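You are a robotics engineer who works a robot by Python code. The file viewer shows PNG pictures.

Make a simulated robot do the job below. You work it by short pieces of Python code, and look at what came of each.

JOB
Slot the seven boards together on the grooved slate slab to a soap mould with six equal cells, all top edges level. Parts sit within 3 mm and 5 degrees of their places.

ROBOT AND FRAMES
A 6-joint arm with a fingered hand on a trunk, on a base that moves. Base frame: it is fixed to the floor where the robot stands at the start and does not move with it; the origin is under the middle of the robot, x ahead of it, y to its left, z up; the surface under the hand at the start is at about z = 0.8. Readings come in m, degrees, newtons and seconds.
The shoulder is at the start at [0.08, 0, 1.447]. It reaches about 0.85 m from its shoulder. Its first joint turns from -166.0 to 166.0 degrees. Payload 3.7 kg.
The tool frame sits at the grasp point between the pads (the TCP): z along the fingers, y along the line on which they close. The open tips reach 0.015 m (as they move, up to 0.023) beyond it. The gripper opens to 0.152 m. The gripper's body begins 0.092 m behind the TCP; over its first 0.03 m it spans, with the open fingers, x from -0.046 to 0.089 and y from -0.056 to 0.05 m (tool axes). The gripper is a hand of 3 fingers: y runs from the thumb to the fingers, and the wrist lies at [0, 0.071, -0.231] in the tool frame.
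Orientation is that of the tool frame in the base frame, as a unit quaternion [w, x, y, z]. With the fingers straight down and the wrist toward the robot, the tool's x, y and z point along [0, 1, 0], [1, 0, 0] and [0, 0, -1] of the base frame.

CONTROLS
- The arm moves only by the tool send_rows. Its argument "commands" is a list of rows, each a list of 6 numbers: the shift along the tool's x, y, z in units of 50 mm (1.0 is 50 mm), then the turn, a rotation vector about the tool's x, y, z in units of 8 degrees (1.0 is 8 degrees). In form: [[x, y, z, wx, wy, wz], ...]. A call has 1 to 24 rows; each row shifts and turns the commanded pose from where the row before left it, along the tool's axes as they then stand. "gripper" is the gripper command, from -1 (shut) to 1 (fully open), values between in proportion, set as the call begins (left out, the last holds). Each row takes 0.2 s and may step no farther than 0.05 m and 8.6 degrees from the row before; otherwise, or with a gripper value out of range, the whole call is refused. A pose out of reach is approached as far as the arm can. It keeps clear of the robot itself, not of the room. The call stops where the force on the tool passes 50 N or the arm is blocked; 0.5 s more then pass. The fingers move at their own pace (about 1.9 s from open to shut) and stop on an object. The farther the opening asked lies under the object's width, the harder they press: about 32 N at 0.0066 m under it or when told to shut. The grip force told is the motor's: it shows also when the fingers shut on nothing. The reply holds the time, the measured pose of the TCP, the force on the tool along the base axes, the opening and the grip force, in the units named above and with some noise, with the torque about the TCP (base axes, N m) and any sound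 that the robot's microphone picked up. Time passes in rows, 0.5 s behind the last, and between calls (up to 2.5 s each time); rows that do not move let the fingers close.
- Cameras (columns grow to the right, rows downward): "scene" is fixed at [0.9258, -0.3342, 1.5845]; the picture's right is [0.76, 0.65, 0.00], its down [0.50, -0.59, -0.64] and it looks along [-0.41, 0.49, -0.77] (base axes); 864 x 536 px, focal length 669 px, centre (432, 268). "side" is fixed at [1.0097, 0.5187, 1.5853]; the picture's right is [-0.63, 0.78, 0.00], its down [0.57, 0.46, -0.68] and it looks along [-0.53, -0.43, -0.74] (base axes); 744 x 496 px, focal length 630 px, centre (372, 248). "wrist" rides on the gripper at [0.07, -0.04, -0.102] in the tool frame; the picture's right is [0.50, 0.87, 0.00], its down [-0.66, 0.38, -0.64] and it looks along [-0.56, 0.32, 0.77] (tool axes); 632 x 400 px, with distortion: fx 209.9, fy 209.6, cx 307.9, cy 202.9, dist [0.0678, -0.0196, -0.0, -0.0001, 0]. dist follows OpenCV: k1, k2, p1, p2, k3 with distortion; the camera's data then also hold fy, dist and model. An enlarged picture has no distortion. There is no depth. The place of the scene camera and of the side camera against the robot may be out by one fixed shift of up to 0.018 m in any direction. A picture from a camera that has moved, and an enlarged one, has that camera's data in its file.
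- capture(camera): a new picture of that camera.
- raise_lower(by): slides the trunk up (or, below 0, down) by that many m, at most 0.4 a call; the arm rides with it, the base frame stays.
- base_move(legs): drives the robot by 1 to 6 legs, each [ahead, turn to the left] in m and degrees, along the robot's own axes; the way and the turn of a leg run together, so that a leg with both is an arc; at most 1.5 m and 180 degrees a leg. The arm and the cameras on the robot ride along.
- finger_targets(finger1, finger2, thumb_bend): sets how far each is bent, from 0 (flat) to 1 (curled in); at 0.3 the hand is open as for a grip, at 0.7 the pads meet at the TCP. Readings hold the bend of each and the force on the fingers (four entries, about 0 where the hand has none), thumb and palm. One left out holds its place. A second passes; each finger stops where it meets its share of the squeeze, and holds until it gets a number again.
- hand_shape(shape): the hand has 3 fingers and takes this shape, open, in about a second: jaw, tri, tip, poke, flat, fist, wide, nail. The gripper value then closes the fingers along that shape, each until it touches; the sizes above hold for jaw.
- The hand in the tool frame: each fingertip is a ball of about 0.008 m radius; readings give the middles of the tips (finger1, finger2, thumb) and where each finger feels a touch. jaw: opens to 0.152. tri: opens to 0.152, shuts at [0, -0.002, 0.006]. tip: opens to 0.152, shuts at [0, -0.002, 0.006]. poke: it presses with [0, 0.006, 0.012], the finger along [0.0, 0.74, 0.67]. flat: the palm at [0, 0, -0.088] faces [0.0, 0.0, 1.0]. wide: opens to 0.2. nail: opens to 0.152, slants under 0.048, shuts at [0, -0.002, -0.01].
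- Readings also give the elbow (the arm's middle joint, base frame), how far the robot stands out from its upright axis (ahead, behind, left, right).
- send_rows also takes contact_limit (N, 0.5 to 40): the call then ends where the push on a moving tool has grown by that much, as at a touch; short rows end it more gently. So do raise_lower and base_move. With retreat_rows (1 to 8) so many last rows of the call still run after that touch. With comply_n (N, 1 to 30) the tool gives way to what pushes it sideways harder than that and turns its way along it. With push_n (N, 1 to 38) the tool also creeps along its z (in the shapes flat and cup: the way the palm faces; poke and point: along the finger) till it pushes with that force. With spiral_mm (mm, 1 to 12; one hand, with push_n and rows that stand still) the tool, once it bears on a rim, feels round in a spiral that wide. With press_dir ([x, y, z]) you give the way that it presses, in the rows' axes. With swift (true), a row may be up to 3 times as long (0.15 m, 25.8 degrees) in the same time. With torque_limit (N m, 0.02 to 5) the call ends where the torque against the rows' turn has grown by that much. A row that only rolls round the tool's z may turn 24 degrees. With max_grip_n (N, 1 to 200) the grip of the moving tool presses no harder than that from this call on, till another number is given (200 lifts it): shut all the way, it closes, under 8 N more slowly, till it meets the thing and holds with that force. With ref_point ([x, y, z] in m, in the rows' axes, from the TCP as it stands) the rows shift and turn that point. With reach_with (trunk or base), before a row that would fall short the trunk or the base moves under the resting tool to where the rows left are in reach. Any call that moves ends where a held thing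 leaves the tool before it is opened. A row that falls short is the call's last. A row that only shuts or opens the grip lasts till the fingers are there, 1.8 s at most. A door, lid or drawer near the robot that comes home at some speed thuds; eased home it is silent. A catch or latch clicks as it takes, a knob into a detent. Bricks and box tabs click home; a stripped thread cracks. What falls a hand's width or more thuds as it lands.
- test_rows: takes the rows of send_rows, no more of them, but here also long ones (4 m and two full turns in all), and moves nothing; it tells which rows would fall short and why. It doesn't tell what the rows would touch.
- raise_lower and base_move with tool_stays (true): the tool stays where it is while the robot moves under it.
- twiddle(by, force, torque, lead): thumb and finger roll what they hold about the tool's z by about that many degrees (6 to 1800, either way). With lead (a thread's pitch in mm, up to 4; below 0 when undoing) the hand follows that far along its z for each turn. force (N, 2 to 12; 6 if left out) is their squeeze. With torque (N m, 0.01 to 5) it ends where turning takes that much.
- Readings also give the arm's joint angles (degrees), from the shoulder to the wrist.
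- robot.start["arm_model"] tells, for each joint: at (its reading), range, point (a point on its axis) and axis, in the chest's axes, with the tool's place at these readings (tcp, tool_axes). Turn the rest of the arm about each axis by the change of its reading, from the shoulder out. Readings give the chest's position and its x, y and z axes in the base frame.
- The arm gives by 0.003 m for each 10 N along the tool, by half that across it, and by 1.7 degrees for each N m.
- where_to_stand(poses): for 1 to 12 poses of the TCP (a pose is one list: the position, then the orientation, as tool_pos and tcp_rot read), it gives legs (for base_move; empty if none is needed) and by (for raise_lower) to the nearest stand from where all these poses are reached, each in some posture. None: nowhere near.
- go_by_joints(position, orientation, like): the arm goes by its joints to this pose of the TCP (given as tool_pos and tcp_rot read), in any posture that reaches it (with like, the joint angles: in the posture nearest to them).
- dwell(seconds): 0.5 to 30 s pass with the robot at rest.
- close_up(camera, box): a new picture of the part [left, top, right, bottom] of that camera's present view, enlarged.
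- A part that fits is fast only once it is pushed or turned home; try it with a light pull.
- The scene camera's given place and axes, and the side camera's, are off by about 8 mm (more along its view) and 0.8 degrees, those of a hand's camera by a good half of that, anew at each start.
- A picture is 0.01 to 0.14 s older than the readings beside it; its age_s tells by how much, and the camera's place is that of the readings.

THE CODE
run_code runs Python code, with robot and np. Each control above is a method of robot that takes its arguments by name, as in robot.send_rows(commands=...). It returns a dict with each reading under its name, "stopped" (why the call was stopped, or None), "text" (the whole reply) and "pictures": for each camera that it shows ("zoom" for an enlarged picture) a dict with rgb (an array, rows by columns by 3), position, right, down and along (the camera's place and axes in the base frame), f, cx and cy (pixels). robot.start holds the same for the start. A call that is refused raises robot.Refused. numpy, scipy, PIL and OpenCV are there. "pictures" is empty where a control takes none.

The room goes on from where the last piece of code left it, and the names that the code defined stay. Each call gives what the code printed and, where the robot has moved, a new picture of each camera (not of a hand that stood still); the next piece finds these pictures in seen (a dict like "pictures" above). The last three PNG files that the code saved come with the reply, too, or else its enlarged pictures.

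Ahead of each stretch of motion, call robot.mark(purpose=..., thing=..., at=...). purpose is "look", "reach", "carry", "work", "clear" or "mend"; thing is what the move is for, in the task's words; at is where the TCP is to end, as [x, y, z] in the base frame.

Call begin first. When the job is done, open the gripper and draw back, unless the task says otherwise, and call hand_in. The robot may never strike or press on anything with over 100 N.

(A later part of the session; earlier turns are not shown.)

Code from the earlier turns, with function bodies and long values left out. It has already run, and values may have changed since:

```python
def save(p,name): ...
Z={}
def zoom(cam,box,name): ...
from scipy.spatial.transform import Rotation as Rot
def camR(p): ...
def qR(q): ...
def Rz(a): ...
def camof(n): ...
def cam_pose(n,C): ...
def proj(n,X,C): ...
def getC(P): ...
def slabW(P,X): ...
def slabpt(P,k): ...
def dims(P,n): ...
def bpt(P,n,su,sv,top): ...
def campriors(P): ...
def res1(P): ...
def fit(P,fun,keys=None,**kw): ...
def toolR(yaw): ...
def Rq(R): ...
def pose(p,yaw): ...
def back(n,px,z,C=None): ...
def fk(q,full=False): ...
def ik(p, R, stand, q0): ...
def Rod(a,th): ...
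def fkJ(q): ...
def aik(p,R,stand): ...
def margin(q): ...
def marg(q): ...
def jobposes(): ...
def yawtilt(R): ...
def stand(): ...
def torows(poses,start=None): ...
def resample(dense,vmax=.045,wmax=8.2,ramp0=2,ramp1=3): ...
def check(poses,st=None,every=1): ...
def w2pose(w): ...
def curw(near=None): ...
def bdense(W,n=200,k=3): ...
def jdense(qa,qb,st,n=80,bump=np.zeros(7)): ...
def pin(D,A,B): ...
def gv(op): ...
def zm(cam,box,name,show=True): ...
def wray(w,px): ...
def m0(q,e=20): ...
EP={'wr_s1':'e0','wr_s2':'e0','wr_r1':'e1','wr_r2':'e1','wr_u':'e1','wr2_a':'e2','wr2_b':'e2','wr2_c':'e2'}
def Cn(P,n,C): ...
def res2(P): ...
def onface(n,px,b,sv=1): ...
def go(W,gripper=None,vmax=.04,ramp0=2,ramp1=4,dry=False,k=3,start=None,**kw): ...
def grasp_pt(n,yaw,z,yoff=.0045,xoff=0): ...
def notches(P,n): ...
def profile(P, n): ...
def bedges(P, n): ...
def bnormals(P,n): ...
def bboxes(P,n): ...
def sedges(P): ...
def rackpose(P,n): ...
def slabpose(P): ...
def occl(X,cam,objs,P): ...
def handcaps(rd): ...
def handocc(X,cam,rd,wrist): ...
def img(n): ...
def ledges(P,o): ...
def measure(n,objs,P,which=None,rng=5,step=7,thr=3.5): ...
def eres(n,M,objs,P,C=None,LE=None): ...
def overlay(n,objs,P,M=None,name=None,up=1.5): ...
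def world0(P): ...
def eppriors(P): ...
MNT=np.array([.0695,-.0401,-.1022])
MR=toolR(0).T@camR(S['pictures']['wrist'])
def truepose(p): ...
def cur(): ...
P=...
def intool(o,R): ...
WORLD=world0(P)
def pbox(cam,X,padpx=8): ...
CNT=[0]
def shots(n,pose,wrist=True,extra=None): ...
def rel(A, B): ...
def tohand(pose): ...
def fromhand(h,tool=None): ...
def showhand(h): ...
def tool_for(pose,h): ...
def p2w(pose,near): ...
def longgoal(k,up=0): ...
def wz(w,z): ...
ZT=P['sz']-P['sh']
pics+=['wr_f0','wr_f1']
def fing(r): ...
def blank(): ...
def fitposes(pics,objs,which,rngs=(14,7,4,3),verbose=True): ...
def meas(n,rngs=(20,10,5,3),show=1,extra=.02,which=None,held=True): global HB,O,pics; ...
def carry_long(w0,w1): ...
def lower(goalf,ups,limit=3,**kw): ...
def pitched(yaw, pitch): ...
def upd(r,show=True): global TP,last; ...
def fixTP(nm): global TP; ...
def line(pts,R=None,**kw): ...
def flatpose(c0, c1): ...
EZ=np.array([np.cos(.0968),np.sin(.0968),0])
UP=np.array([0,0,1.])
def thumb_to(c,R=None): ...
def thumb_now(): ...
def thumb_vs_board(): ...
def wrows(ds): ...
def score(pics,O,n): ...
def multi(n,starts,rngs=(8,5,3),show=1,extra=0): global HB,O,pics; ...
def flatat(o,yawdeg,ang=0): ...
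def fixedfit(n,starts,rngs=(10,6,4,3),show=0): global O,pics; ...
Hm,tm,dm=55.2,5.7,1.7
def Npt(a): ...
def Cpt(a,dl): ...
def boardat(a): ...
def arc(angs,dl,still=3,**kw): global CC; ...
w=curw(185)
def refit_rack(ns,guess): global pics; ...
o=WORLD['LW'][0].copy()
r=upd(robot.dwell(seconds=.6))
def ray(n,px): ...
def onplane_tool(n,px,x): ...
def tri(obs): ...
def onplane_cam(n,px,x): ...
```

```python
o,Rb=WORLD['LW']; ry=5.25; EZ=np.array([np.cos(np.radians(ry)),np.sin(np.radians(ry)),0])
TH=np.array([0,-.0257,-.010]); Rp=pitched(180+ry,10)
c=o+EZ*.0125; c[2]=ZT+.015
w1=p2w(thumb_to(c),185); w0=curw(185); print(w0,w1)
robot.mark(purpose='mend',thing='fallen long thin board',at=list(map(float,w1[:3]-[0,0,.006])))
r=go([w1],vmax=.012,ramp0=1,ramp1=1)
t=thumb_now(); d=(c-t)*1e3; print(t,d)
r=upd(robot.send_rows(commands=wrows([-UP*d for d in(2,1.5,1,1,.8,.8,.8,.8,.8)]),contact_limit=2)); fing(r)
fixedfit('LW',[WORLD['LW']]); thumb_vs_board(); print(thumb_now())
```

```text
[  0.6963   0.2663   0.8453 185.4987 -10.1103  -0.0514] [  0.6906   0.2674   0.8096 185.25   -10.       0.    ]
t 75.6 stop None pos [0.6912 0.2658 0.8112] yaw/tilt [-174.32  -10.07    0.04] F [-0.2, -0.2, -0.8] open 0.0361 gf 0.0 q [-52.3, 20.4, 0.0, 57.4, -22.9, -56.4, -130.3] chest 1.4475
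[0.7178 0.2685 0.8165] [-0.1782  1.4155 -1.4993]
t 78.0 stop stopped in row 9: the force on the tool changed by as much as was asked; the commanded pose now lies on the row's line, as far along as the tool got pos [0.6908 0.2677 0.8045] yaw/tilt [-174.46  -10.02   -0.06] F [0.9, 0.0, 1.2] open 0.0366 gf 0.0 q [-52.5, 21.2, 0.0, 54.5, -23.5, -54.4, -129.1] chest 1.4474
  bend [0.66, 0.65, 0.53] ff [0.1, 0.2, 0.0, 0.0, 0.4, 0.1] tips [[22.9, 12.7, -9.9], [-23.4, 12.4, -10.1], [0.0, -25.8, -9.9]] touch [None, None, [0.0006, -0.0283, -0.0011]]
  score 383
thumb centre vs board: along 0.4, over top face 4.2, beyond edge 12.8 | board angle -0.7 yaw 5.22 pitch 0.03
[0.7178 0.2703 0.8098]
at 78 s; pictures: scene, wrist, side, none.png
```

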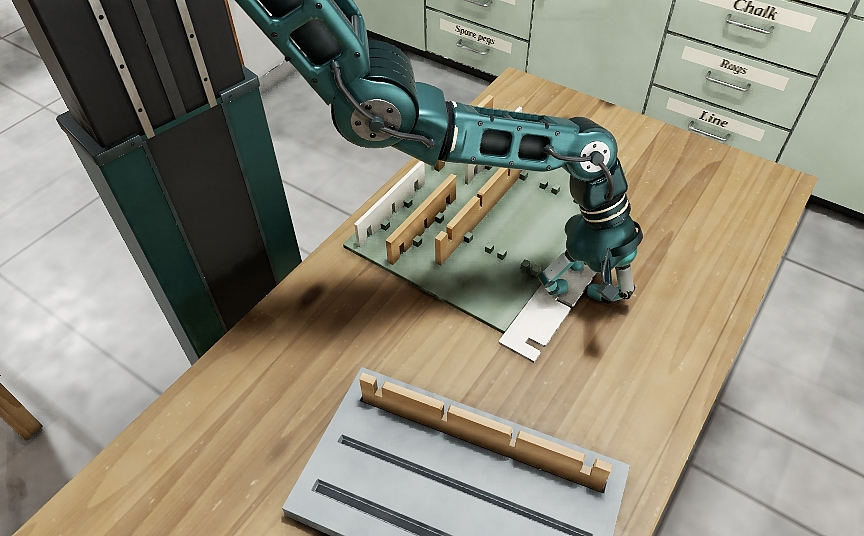

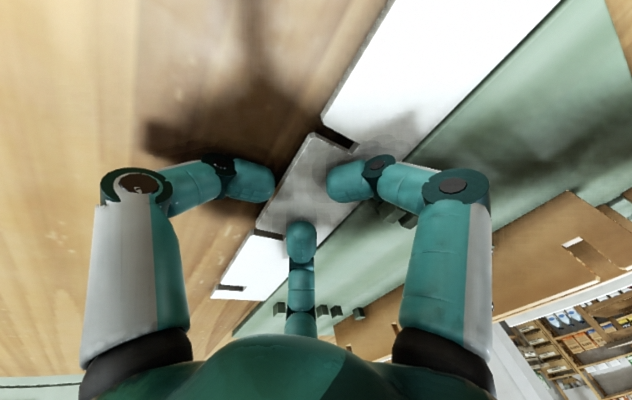

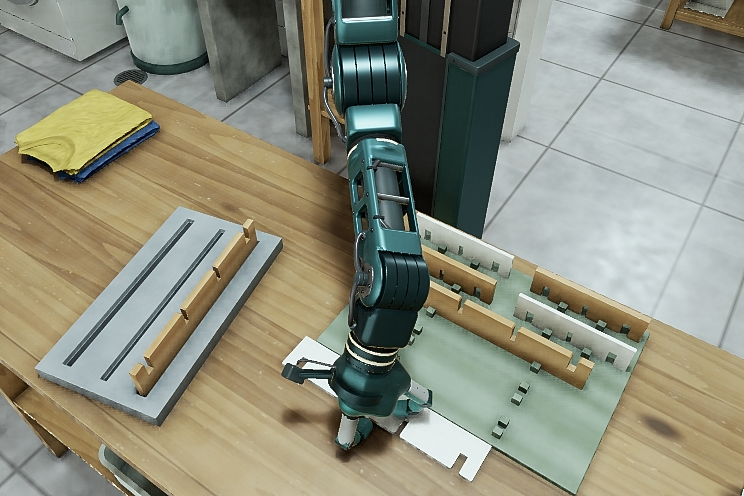

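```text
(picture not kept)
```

```python
r=upd(robot.send_rows(commands=wrows([-EZ*d for d in(1.5,1.2,1,.8,.7,.6,.6,.5,.5,.5)]+[[0,0,0]]*2),contact_limit=2.5)); fing(r)
fixedfit('LW',[WORLD['LW']]); thumb_vs_board(); print(thumb_now())
def touchw(r,i=2):
    if r.get('touch') and r['touch'][i]:
        d=cur()[1]@(np.array(r['touch'][i])-np.array(r['fingertips'][i]))*1e3; print('  touch from tip centre: outward %.1f up %.1f'%(d@EZ,d[2]))
touchw(r)
```

```text
t 79.9 stop stopped in row 7: the force on the tool changed by as much as was asked; the commanded pose now lies on the row's line, as far along as the tool got pos [0.6854 0.268  0.8033] yaw/tilt [-174.5   -10.11   -0.09] F [1.1, 0.2, 0.2] open 0.0366 gf 0.1 q [-53.0, 20.5, 0.0, 55.6, -23.6, -55.0, -128.7] chest 1.4475
  bend [0.66, 0.65, 0.52] ff [0.5, 0.4, 0.0, 0.0, 0.7, 0.1] tips [[22.9, 12.7, -9.9], [-23.4, 12.4, -10.1], [-0.3, -26.5, -10.4]] touch [[0.0214, 0.0063, -0.0019], [-0.0214, 0.0062, -0.0025], [-0.0003, -0.0199, -0.0069]]
  score 369
thumb centre vs board: along 1.5, over top face 3.2, beyond edge 8.3 | board angle -0.7 yaw 5.22 pitch 0.03
[0.7131 0.271  0.8088]
  touch from tip centre: outward -7.1 up -2.3
at 80 s; pictures: scene, wrist, side, none.png
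```

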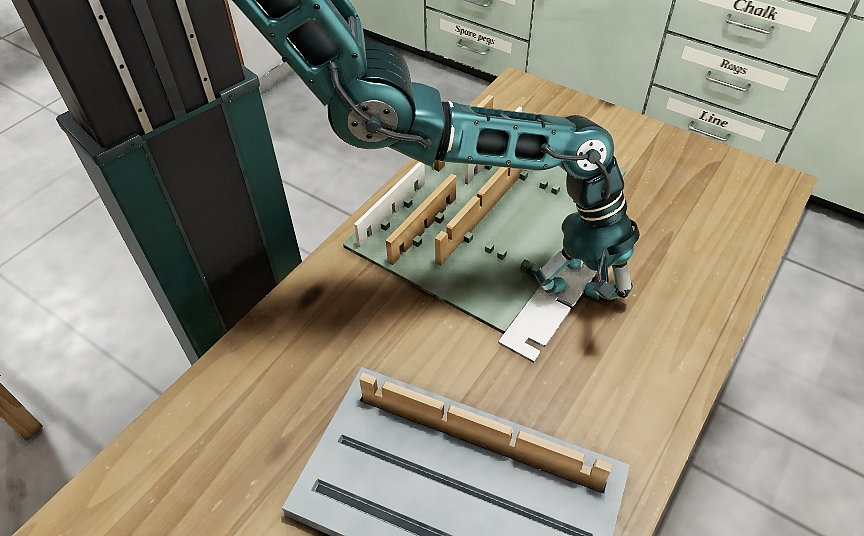

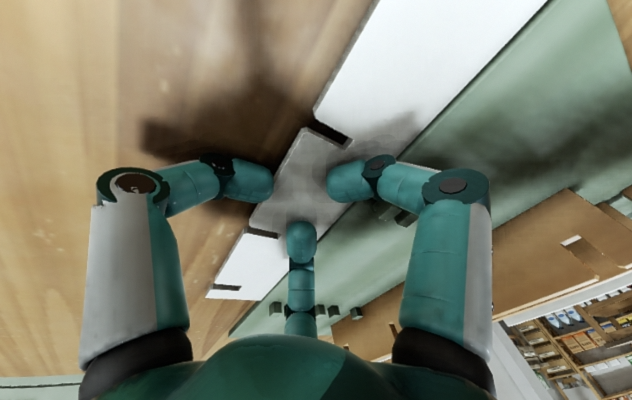

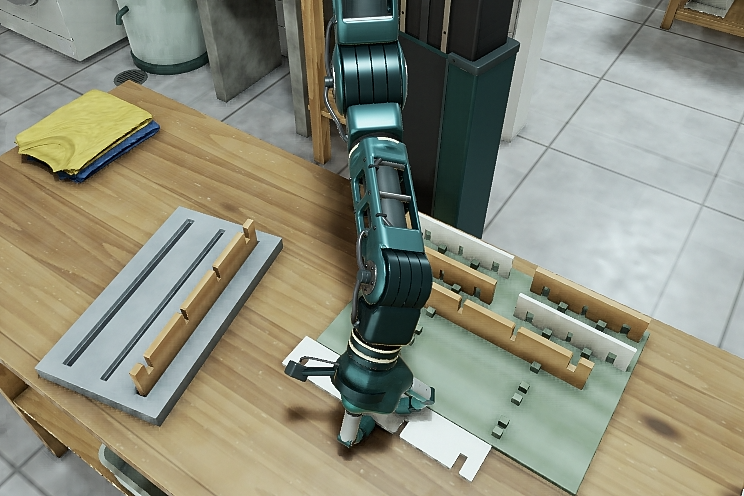

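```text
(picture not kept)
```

```python
r=upd(robot.send_rows(commands=wrows([-EZ*.8+UP*.3,-EZ*.8+UP*.5,-EZ*.7+UP*.5,-EZ*.6+UP*.5,-EZ*.5+UP*.4]+[[0,0,0]]*3))); fing(r); touchw(r)
o=WORLD['LW'][0].copy(); WALL=o-EZ*P['Hl']; WALL[2]=ZT
fixedfit('LW',[boardat(a) for a in(0,1.5,3)]); thumb_vs_board(); print(thumb_now(),WORLD['LW'][0])
```

```text
t 81.6 stop None pos [0.6854 0.2667 0.8049] yaw/tilt [-174.43   -9.96   -0.08] F [3.44, 0.47, -0.34] open 0.0363 gf 0.0 q [-53.1, 19.8, 0.0, 57.2, -23.5, -55.8, -128.9] chest 1.4467
  bend [0.66, 0.65, 0.52] ff [0.1, 0.0, 0.1, 0.0, 3.1, 0.1] tips [[22.9, 12.7, -9.9], [-23.4, 12.4, -10.1], [-0.1, -27.5, -8.7]] touch [None, None, [-0.0005, -0.0209, -0.0031]]
  touch from tip centre: outward -7.5 up -4.4
  score 386
thumb centre vs board: along 0.3, over top face 2.6, beyond edge 10.0 | board angle -0.3 yaw 5.10 pitch 0.06
[0.7138 0.2696 0.8087] [0.7039 0.2684 0.8033]
at 82 s; pictures: scene, wrist, side, none.png
```

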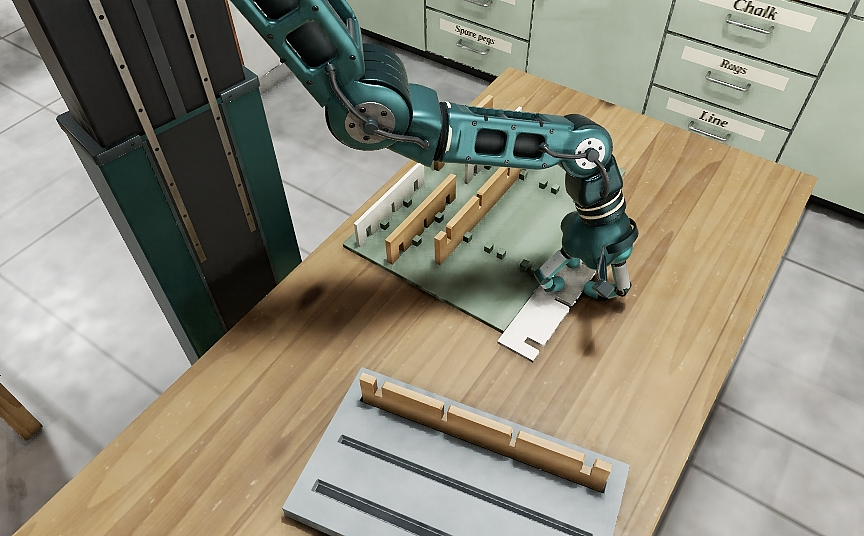

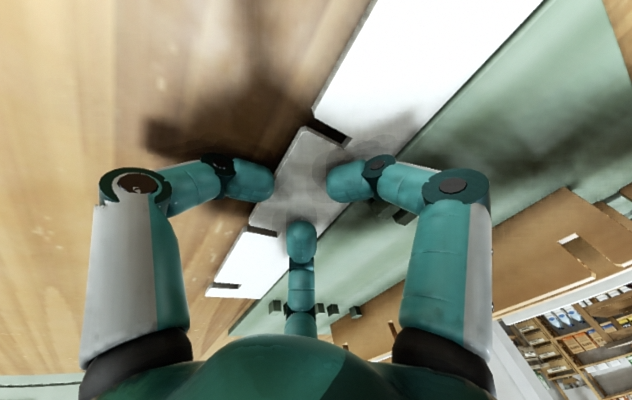

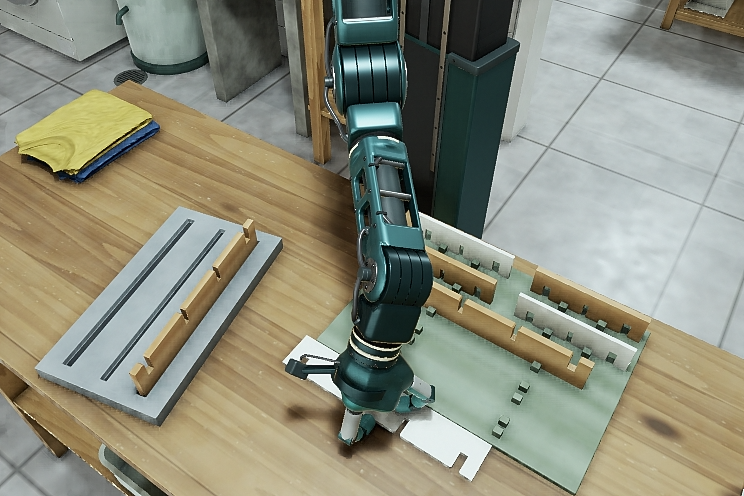

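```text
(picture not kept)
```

```python
WALL=WORLD['LW'][0]-EZ*P['Hl']; WALL[2]=ZT; dm=1.0
CC=Cpt(.4,2.5)
r=arc([1.2,2.4,4,6,8,10.5,13,15],2.6); touchw(r)
fixedfit('LW',[boardat(a) for a in(0,10,13,15,17)],show=1); thumb_vs_board(); print(WORLD['LW'][0],'hinge moved',((WORLD['LW'][0]-WORLD['LW'][1][:,2]*P['Hl']-WALL)@EZ*1e3).round(1))
```

```text
t 84.2 stop None pos [0.6827 0.2661 0.8179] yaw/tilt [-174.44  -10.15   -0.12] F [2.3, -0.16, -0.06] open 0.0355 gf 0.0 q [-53.2, 18.7, 0.0, 61.9, -22.6, -59.2, -130.5] chest 1.4466
  bend [0.66, 0.65, 0.53] ff [0.0, 0.0, 0.0, 0.0, 1.2, 0.0] tips [[22.9, 12.7, -9.9], [-23.4, 12.4, -10.1], [-0.1, -25.9, -10.1]] touch [None, None, [-0.0036, -0.0191, -0.0022]]
  touch from tip centre: outward -8.1 up -6.6
  score 389
thumb centre vs board: along 0.6, over top face 17.5, beyond edge 7.2 | board angle -0.6 yaw 4.95 pitch 0.05
[0.7025 0.2677 0.8029] hinge moved -1.4
at 85 s; pictures: scene, wrist, side, ov_sd_38_1.png
```

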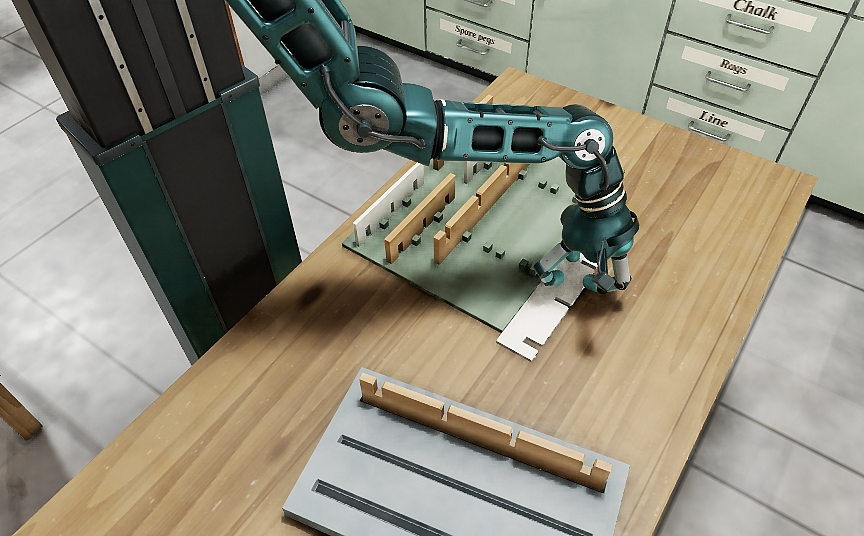

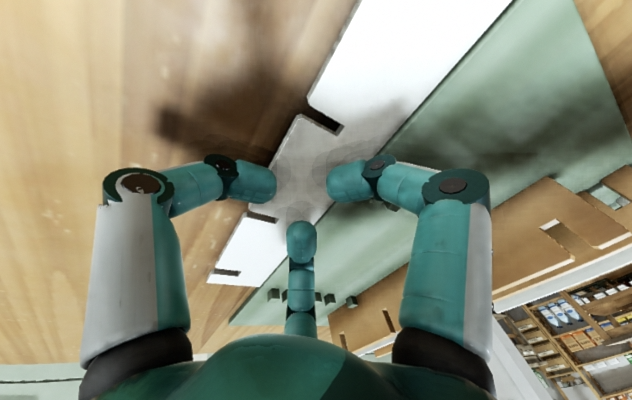

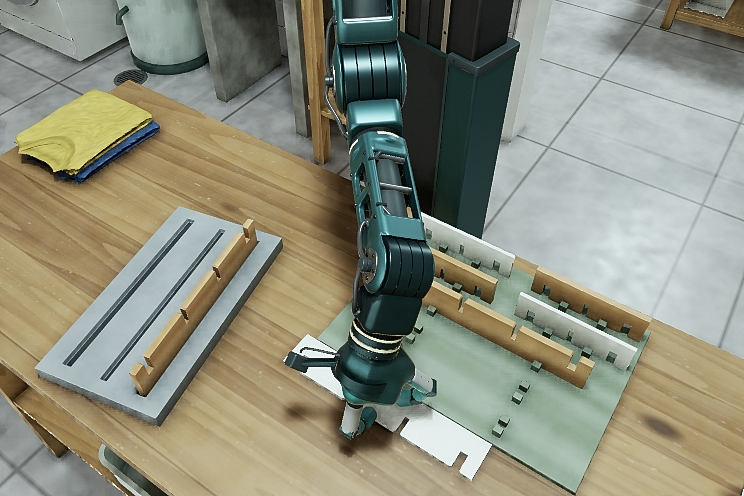

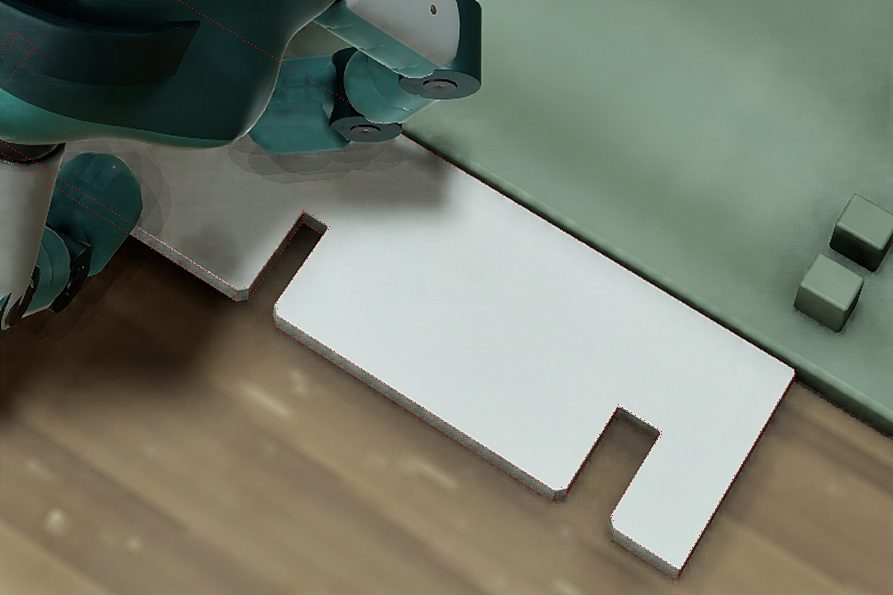

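```python
o,Rb=WORLD['LW']; ry=4.95; EZ=np.array([np.cos(np.radians(ry)),np.sin(np.radians(ry)),0])
t=thumb_now(); c=o+EZ*.012; c[2]=ZT+.0097; d=(c-t)*1e3; print(d)
dh=np.array([d[0],d[1],0])
robot.mark(purpose='mend',thing='fallen long thin board',at=list(map(float,cur()[0]+d/1e3)))
r=upd(robot.send_rows(commands=wrows([dh*.5+UP*d[2]*.15,dh*.5+UP*d[2]*.25,UP*d[2]*.25,UP*d[2]*.17,UP*d[2]*.1,UP*d[2]*.08]),contact_limit=2)); fing(r); thumb_vs_board()
r=upd(robot.send_rows(commands=wrows([-EZ*d for d in(1.5,1.2,1,.8,.7,.6,.6,.5,.5,.5)]+[[0,0,0]]*2),contact_limit=2.5)); fing(r); touchw(r); thumb_vs_board()
```

```text
[  4.6205  -0.1486 -13.5775]
t 86.1 stop None pos [0.6857 0.2659 0.805 ] yaw/tilt [-174.4   -10.1    -0.13] F [-0.2, -0.2, -1.0] open 0.0356 gf 0.0 q [-52.9, 20.0, 0.0, 56.9, -23.4, -55.6, -129.2] chest 1.4466
  bend [0.66, 0.65, 0.52] ff [0.1, 0.0, 0.0, 0.1, 0.1, 0.0] tips [[22.9, 12.7, -9.9], [-23.4, 12.4, -10.1], [-0.1, -25.9, -10.1]] touch None
thumb centre vs board: along 0.1, over top face 4.7, beyond edge 10.2 | board angle -0.6 yaw 4.95 pitch 0.05
t 87.5 stop stopped in row 4: the force on the tool changed by as much as was asked; the commanded pose now lies on the row's line, as far along as the tool got pos [0.6832 0.2666 0.8056] yaw/tilt [-174.53  -10.03   -0.13] F [2.7, 0.3, 0.6] open 0.0361 gf 0.0 q [-53.2, 19.6, 0.0, 57.5, -23.5, -56.0, -128.9] chest 1.4466
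  bend [0.66, 0.65, 0.52] ff [0.0, 0.0, 0.0, 0.0, 1.3, 0.0] tips [[22.9, 12.7, -9.9], [-23.4, 12.4, -10.1], [0.1, -26.7, -10.0]] touch [None, None, [-0.0016, -0.0208, -0.0041]]
  touch from tip centre: outward -6.9 up -4.8
thumb centre vs board: along 0.7, over top face 5.0, beyond edge 8.6 | board angle -0.6 yaw 4.95 pitch 0.05
at 87 s; pictures: scene, wrist, side
```

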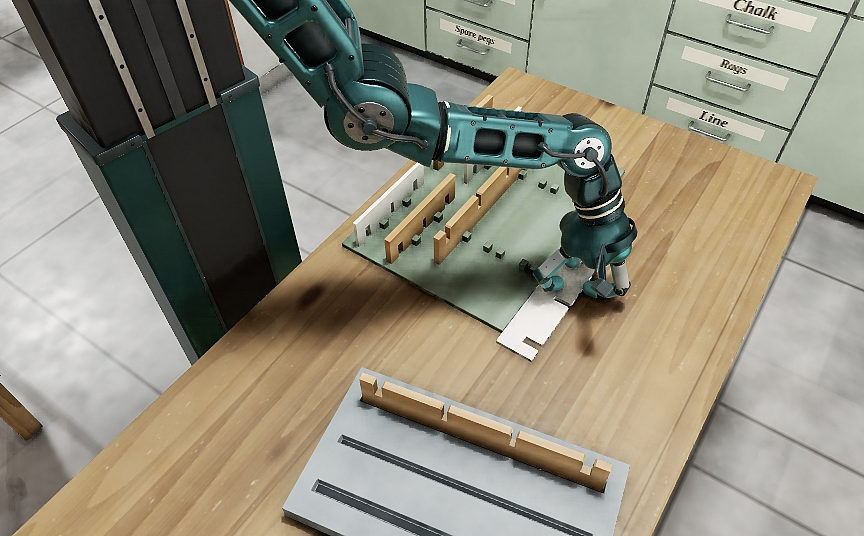

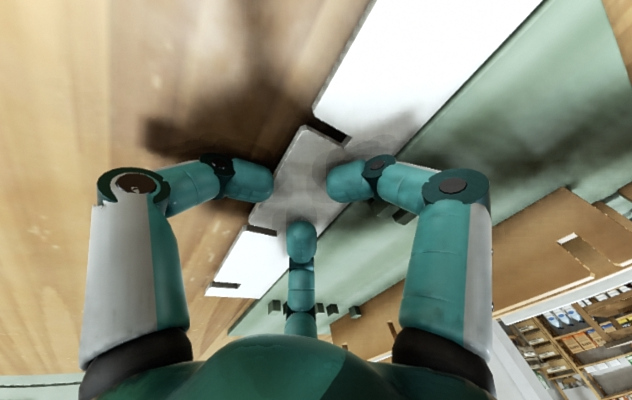

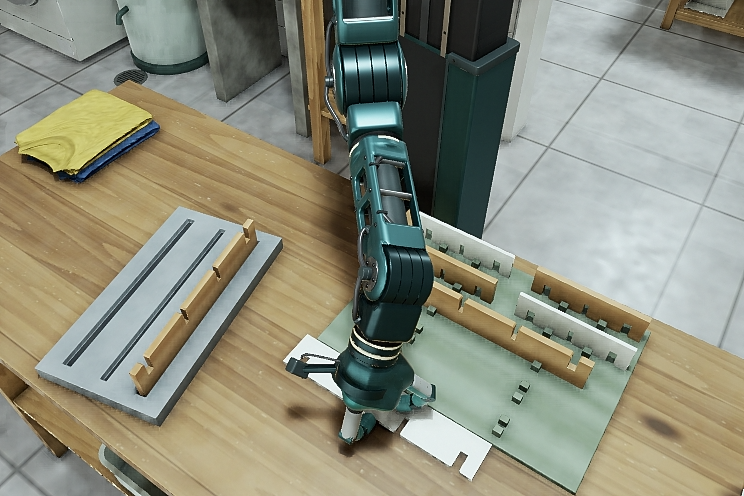

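```python
WALL=WORLD['LW'][0]-EZ*P['Hl']; WALL[2]=ZT; dm=2.0
CC=Cpt(0,1.0)
def arc2(spec,still=2,**kw):
    global CC
    ds=[]
    for a,d_,fd in spec:
        c=Cpt(a,d_)-[fd,0]; d=c-CC; CC=c; ds.append(EZ*d[0]+UP*d[1])
    r=upd(robot.send_rows(commands=wrows(ds+[[0,0,0]]*still),**kw)); fing(r); touchw(r); return r
robot.mark(purpose='mend',thing='fallen long thin board',at=[.655,.264,.845])
spec=[(0,2.2,0),(.5,2.6,.5),(2,2.6,1.2),(4.5,2.6,1.9),(8,2.7,2.6),(12,2.8,3.3),(17,2.9,4.1),(22,3,4.8),(27,3.1,5.4),(32,3.2,6),(37,3.4,6.4),(42,3.6,6.6),(46,3.8,6.7),(49,4,6.7),(50,4,6.7)]
r=arc2(spec)
W0=WALL.copy(); starts=[]
for fd in(.004,.006,.008):
    WALL=W0-EZ*fd; starts+=[boardat(a) for a in(48,51,54)]
starts+=[boardat(0)]
fixedfit('LW',starts,show=2); thumb_vs_board(); print(WORLD['LW'][0],'hinge moved',((WORLD['LW'][0]-WORLD['LW'][1][:,2]*P['Hl']-W0)@EZ*1e3).round(1))
```

```text
t 91.0 stop None pos [0.6585 0.2657 0.8436] yaw/tilt [-174.39   -9.76   -0.28] F [3.71, 0.7, 3.53] open 0.0365 gf 0.0 q [-55.8, 13.7, 0.0, 75.0, -22.1, -67.4, -131.2] chest 1.4466
  bend [0.66, 0.65, 0.52] ff [0.0, 0.1, 0.0, 0.0, 5.3, 0.1] tips [[22.9, 12.7, -9.9], [-23.4, 12.4, -10.1], [-1.0, -26.3, -10.4]] touch [None, None, [-0.0034, -0.0205, -0.0016]]
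  touch from tip centre: outward -7.2 up -7.7
  score 625
thumb centre vs board: along 3.1, over top face -1.7, beyond edge 10.9 | board angle 45.1 yaw 4.45 pitch -0.11
[0.6794 0.2657 0.8408] hinge moved -7.0
at 91 s; pictures: scene, wrist, side, ov_sd_39_1.png, ov_sc_39_0.png
```

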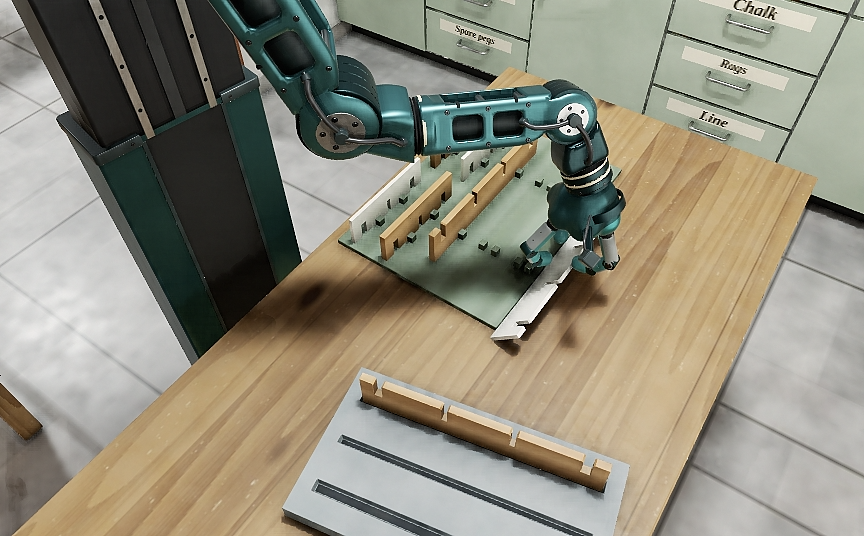

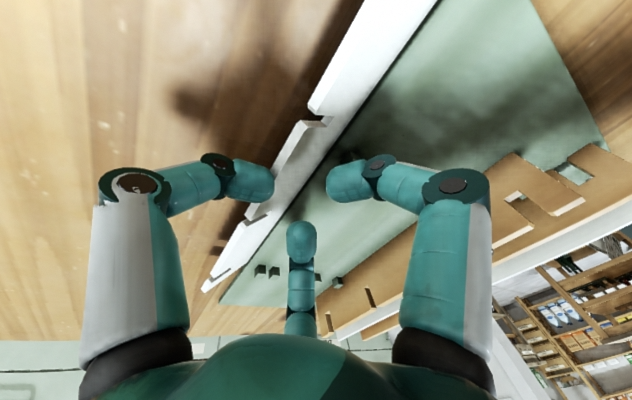

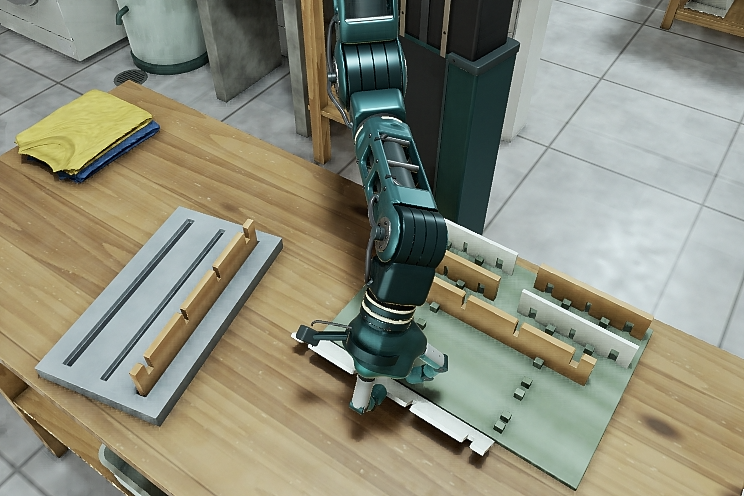

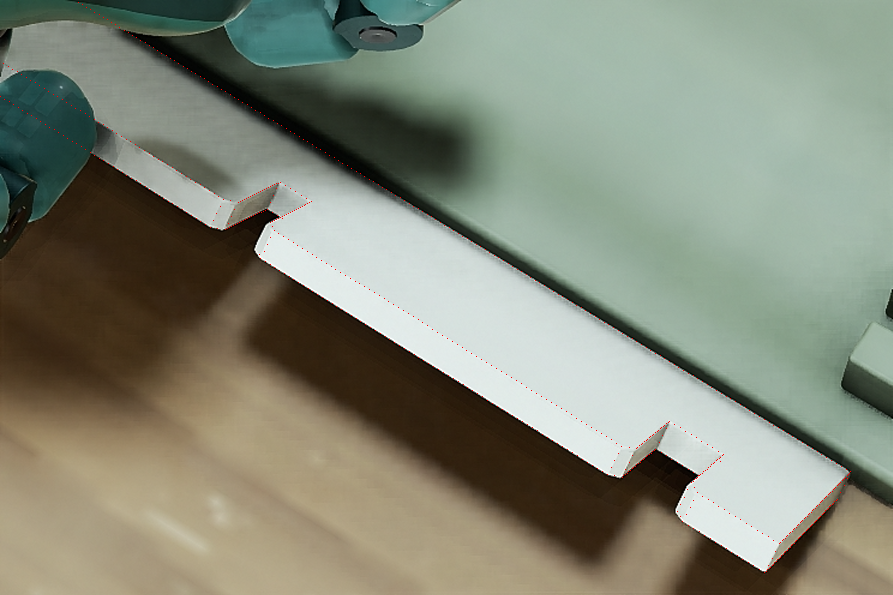

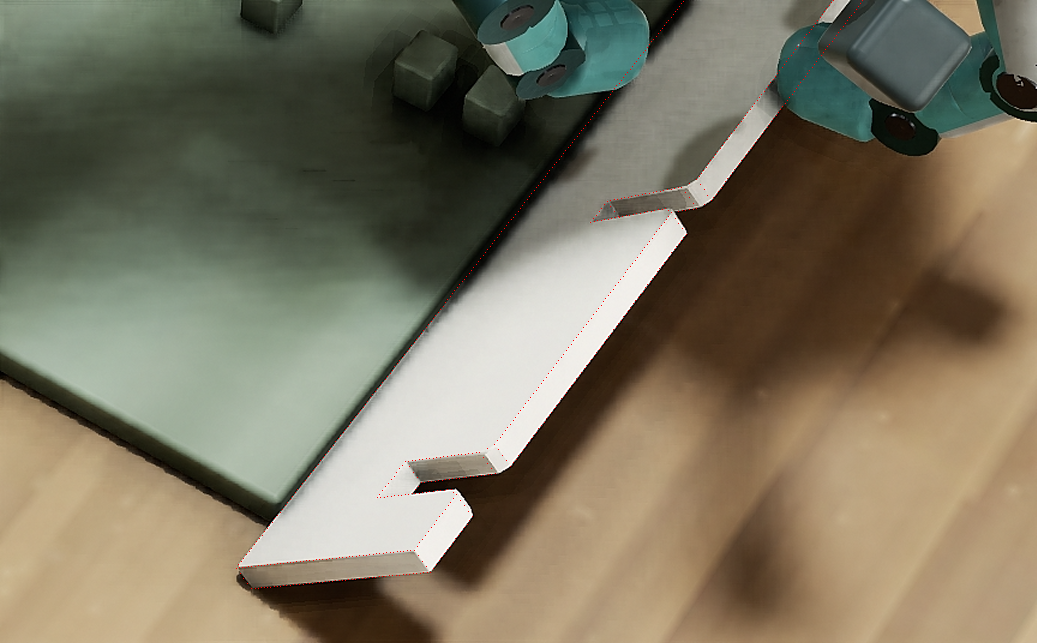

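```python
ry=4.45; EZ=np.array([np.cos(np.radians(ry)),np.sin(np.radians(ry)),0])
def setwall():
    global WALL,AL
    o,Rb=WORLD['LW']; AL=np.degrees(np.arctan2(Rb[2,2],Rb[:,2]@EZ)); WALL=o-Rb[:,2]*P['Hl']-EZ*tm/2e3*np.sin(np.radians(AL)); WALL[2]=ZT
setwall(); print(WALL,AL)
CM=np.array([[1.2,-.3],[-.3,.35]])
def Cf(a,F): return Npt(a)-CM@(F*np.array([np.cos(np.radians(a)),np.sin(np.radians(a))]))
CC=Cf(AL,5.1)
def arc3(spec,still=3,**kw):
    global CC
    ds=[]
    for a,F in spec:
        c=Cf(a,F); d=c-CC; CC=c; ds.append(EZ*d[0]+UP*d[1])
    r=upd(robot.send_rows(commands=wrows(ds+[[0,0,0]]*still),**kw)); fing(r); touchw(r); return r
robot.mark(purpose='mend',thing='fallen long thin board',at=[.640,.264,.856])
r=arc3([(47,5.3),(50,5.5),(54,5.7),(58,5.8),(62,5.8),(66,5.8),(69.5,5.8),(72,5.8)])
W0=WALL.copy()
fixedfit('LW',[boardat(a) for a in(69,71,73,75,0)],show=1); thumb_vs_board(); setwall(); print(WALL,(WALL-W0)@EZ*1e3,AL)
```

```text
[0.6385 0.2625 0.8   ] 45.076256888605904
t 93.3 stop None pos [0.6393 0.2624 0.8549] yaw/tilt [-174.33   -9.79   -0.13] F [1.89, -0.21, 4.84] open 0.0364 gf 0.0 q [-57.9, 11.1, 0.0, 81.1, -22.4, -71.6, -130.6] chest 1.4476
  bend [0.66, 0.65, 0.53] ff [0.0, 0.0, 0.0, 0.1, 5.4, 0.0] tips [[22.9, 12.7, -9.9], [-23.4, 12.4, -10.1], [-0.1, -25.1, -9.7]] touch [None, None, [-0.0014, -0.0203, -0.0027]]
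  touch from tip centre: outward -5.9 up -6.1
  score 758
thumb centre vs board: along 0.6, over top face -6.1, beyond edge 8.7 | board angle 70.4 yaw 4.42 pitch -0.07
[0.6386 0.2623 0.8   ] 0.04350274597103603 70.41928304185075
at 93 s; pictures: scene, wrist, side, ov_sd_40_1.png
```

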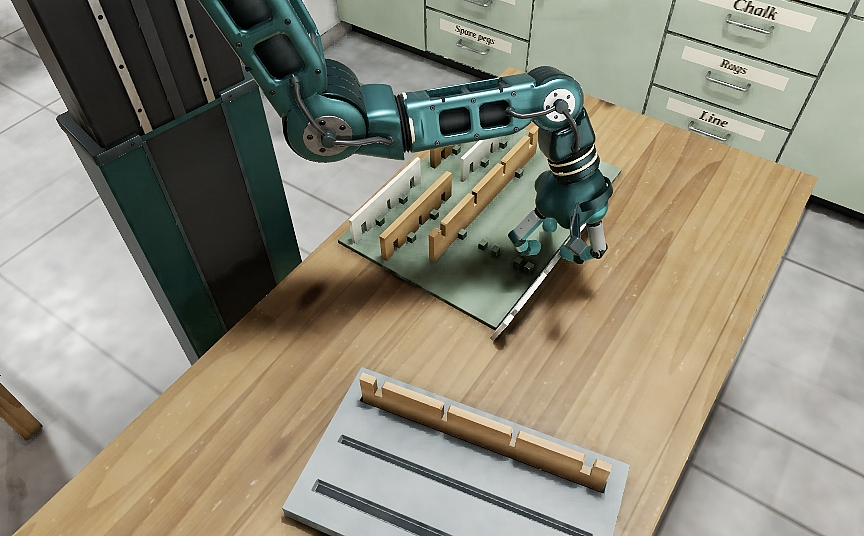

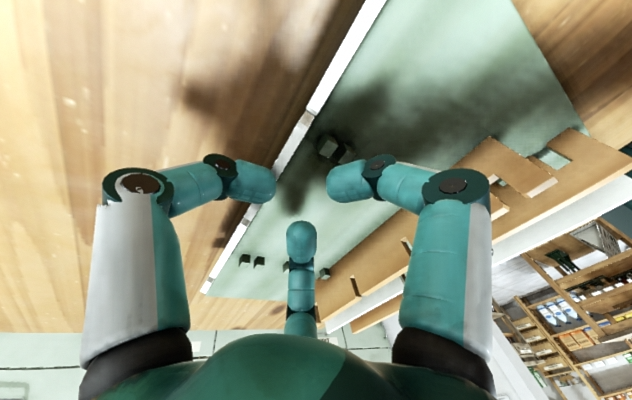

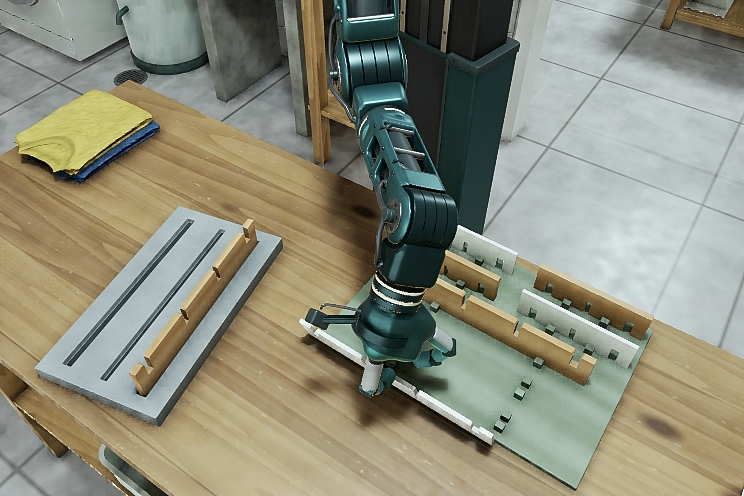

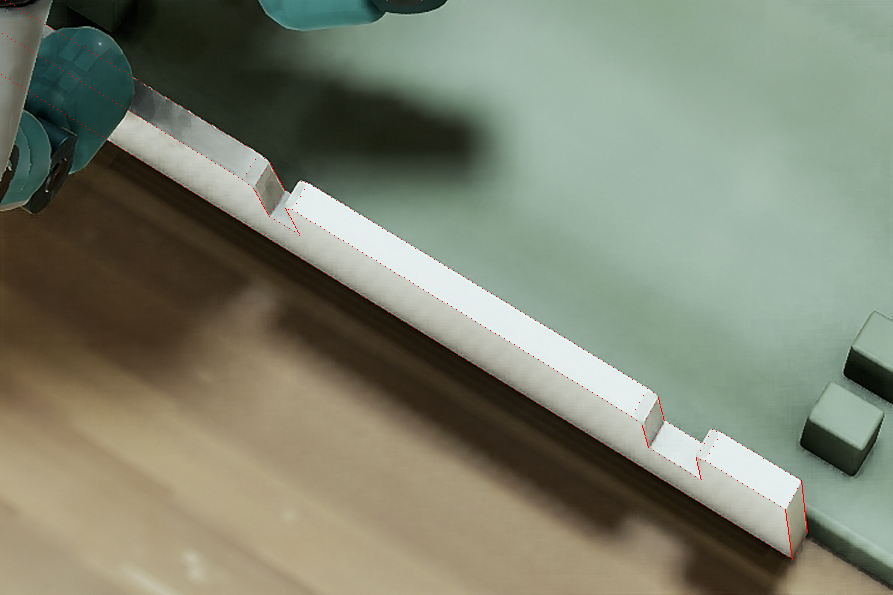

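```python
CC=Cf(AL,5.2)
r=arc3([(72,5.2),(75,5),(78.5,4.7),(82,4.4),(85,4.1),(87,3.9),(88.5,3.8)])
W0=WALL.copy()
fixedfit('LW',[boardat(a) for a in(85,87,89,91,0)],show=1); thumb_vs_board(); setwall(); print(WALL,(WALL-W0)@EZ*1e3,AL)
```

```text
t 95.6 stop None pos [0.6238 0.2617 0.8584] yaw/tilt [-174.43   -9.66   -0.19] F [0.9, -1.44, 5.72] open 0.0366 gf 0.0 q [-59.8, 9.3, 0.0, 84.2, -22.9, -73.5, -129.2] chest 1.4476
  bend [0.66, 0.65, 0.53] ff [0.0, 0.0, 0.0, 0.0, 5.7, 0.0] tips [[22.9, 12.7, -9.9], [-23.4, 12.4, -10.1], [0.6, -25.6, -9.6]] touch [None, None, [0.0, -0.0249, -0.002]]
  touch from tip centre: outward -2.0 up -7.4
  score 726
thumb centre vs board: along 0.2, over top face -7.7, beyond edge 8.6 | board angle 85.9 yaw 4.40 pitch -0.03
[0.6385 0.2625 0.8   ] -0.031095736360556337 85.9418093250621
at 96 s; pictures: scene, wrist, side, ov_sd_41_1.png
```

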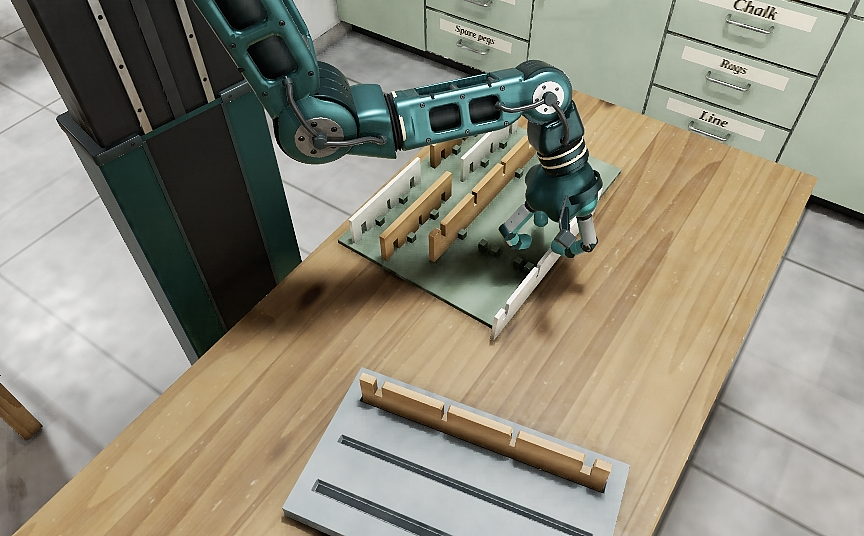

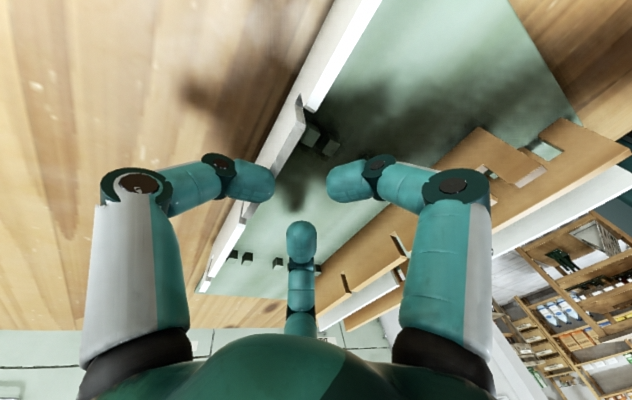

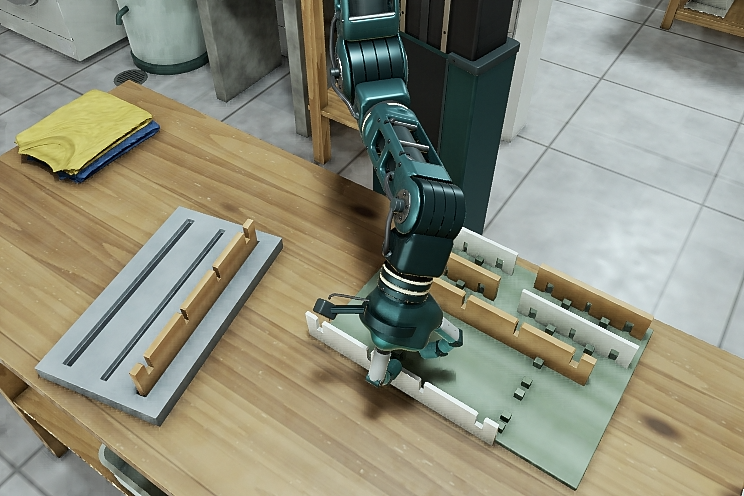

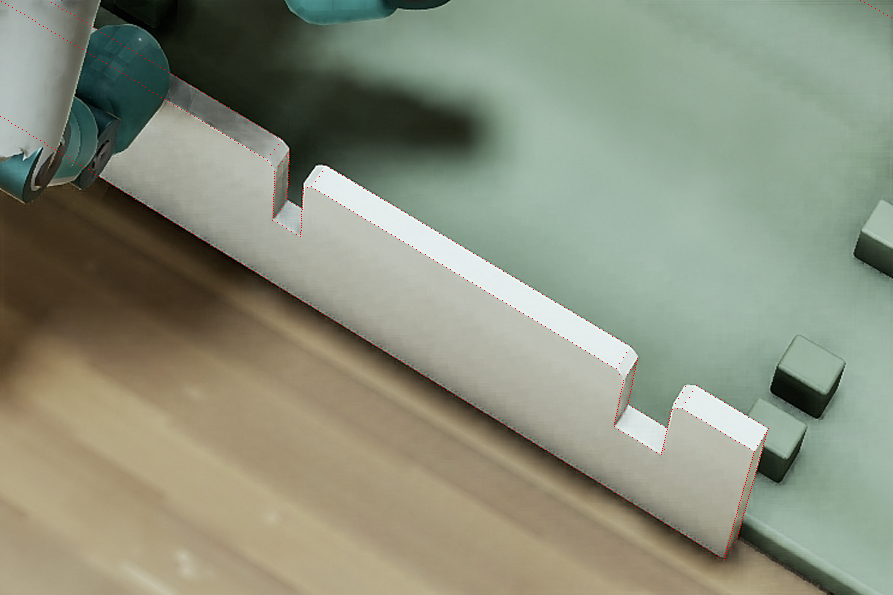

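```python
r=upd(robot.send_rows(commands=wrows([-EZ*1.2+UP*.15,-EZ*1.2+UP*.2,-EZ*.8+UP*.2,-EZ*.5+UP*.15]+[[0,0,0]]*3))); fing(r); touchw(r)
fixedfit('LW',[boardat(a) for a in(88,90)],show=0); thumb_vs_board(); setwall(); print(WALL,AL)
```

```text
t 97.3 stop None pos [0.6207 0.2636 0.8579] yaw/tilt [-174.39   -9.7    -0.19] F [0.75, -0.17, 5.16] open 0.0366 gf 0.1 q [-60.3, 8.9, 0.0, 84.7, -23.1, -73.8, -128.8] chest 1.4476
  bend [0.66, 0.65, 0.52] ff [0.0, 0.1, 0.1, 0.0, 5.1, 0.0] tips [[22.9, 12.7, -9.9], [-23.4, 12.4, -10.1], [-0.1, -26.6, -9.9]] touch [None, None, [0.0009, -0.0236, -0.002]]
  touch from tip centre: outward -4.3 up -7.3
  score 671
thumb centre vs board: along 3.1, over top face -12.1, beyond edge 7.6 | board angle 91.9 yaw 4.42 pitch -0.10
[0.6388 0.2625 0.8   ] 91.86897625747903
at 97 s; pictures: scene, wrist, side, none.png
```

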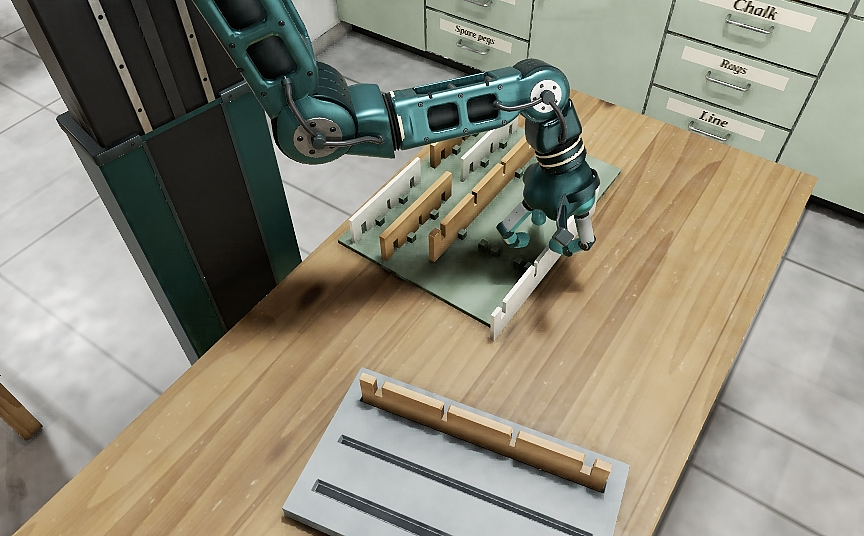

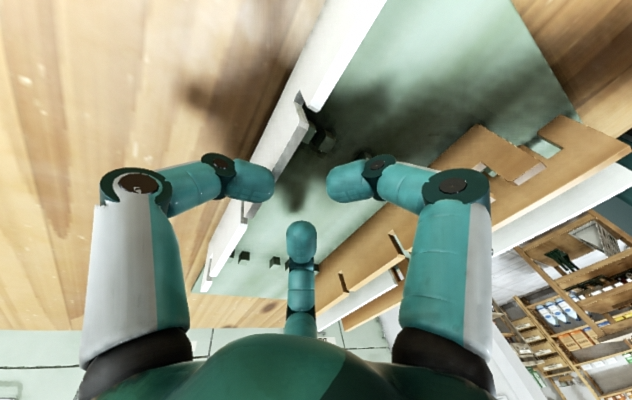

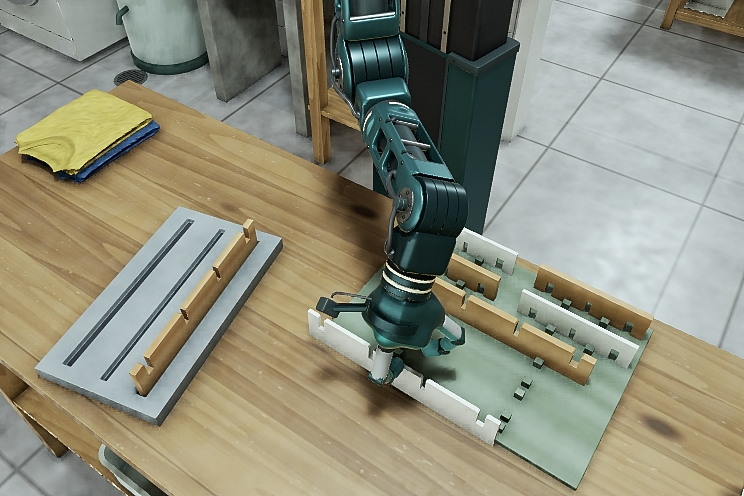

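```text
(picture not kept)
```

```python
robot.mark(purpose='mend',thing='fallen long thin board',at=[.622,.264,.875])
r=upd(robot.send_rows(commands=wrows([EZ*.3+UP*.3,EZ*.3+UP*.3,EZ*.2+UP*.4,UP*.4,UP*.4,UP*.5,UP*.5,UP*.7,UP*1,UP*1.5,UP*3,UP*5,UP*5,UP*3]))); fing(r)
fixedfit('LW',[boardat(a) for a in(89,91)],show=1); thumb_vs_board(); setwall(); print(WALL,AL,WORLD['LW'][0])
```

```text
t 100.5 stop None pos [0.6208 0.2621 0.8787] yaw/tilt [-174.47   -9.99   -0.16] F [0.0, 0.1, 0.3] open 0.0362 gf 0.0 q [-60.1, 8.9, 0.0, 89.3, -22.4, -78.1, -130.8] chest 1.4471
  bend [0.66, 0.65, 0.52] ff [0.0, 0.0, 0.0, 0.0, 0.0, 0.0] tips [[22.9, 12.7, -9.9], [-23.4, 12.4, -10.1], [-0.1, -26.4, -11.2]] touch None
  score 820
thumb centre vs board: along 1.6, over top face -10.1, beyond edge 29.8 | board angle 90.0 yaw 4.41 pitch -0.05
[0.6388 0.2625 0.8   ] 90.04541769804305 [0.6416 0.2627 0.8553]
at 101 s; pictures: scene, wrist, side, ov_sd_43_1.png
```

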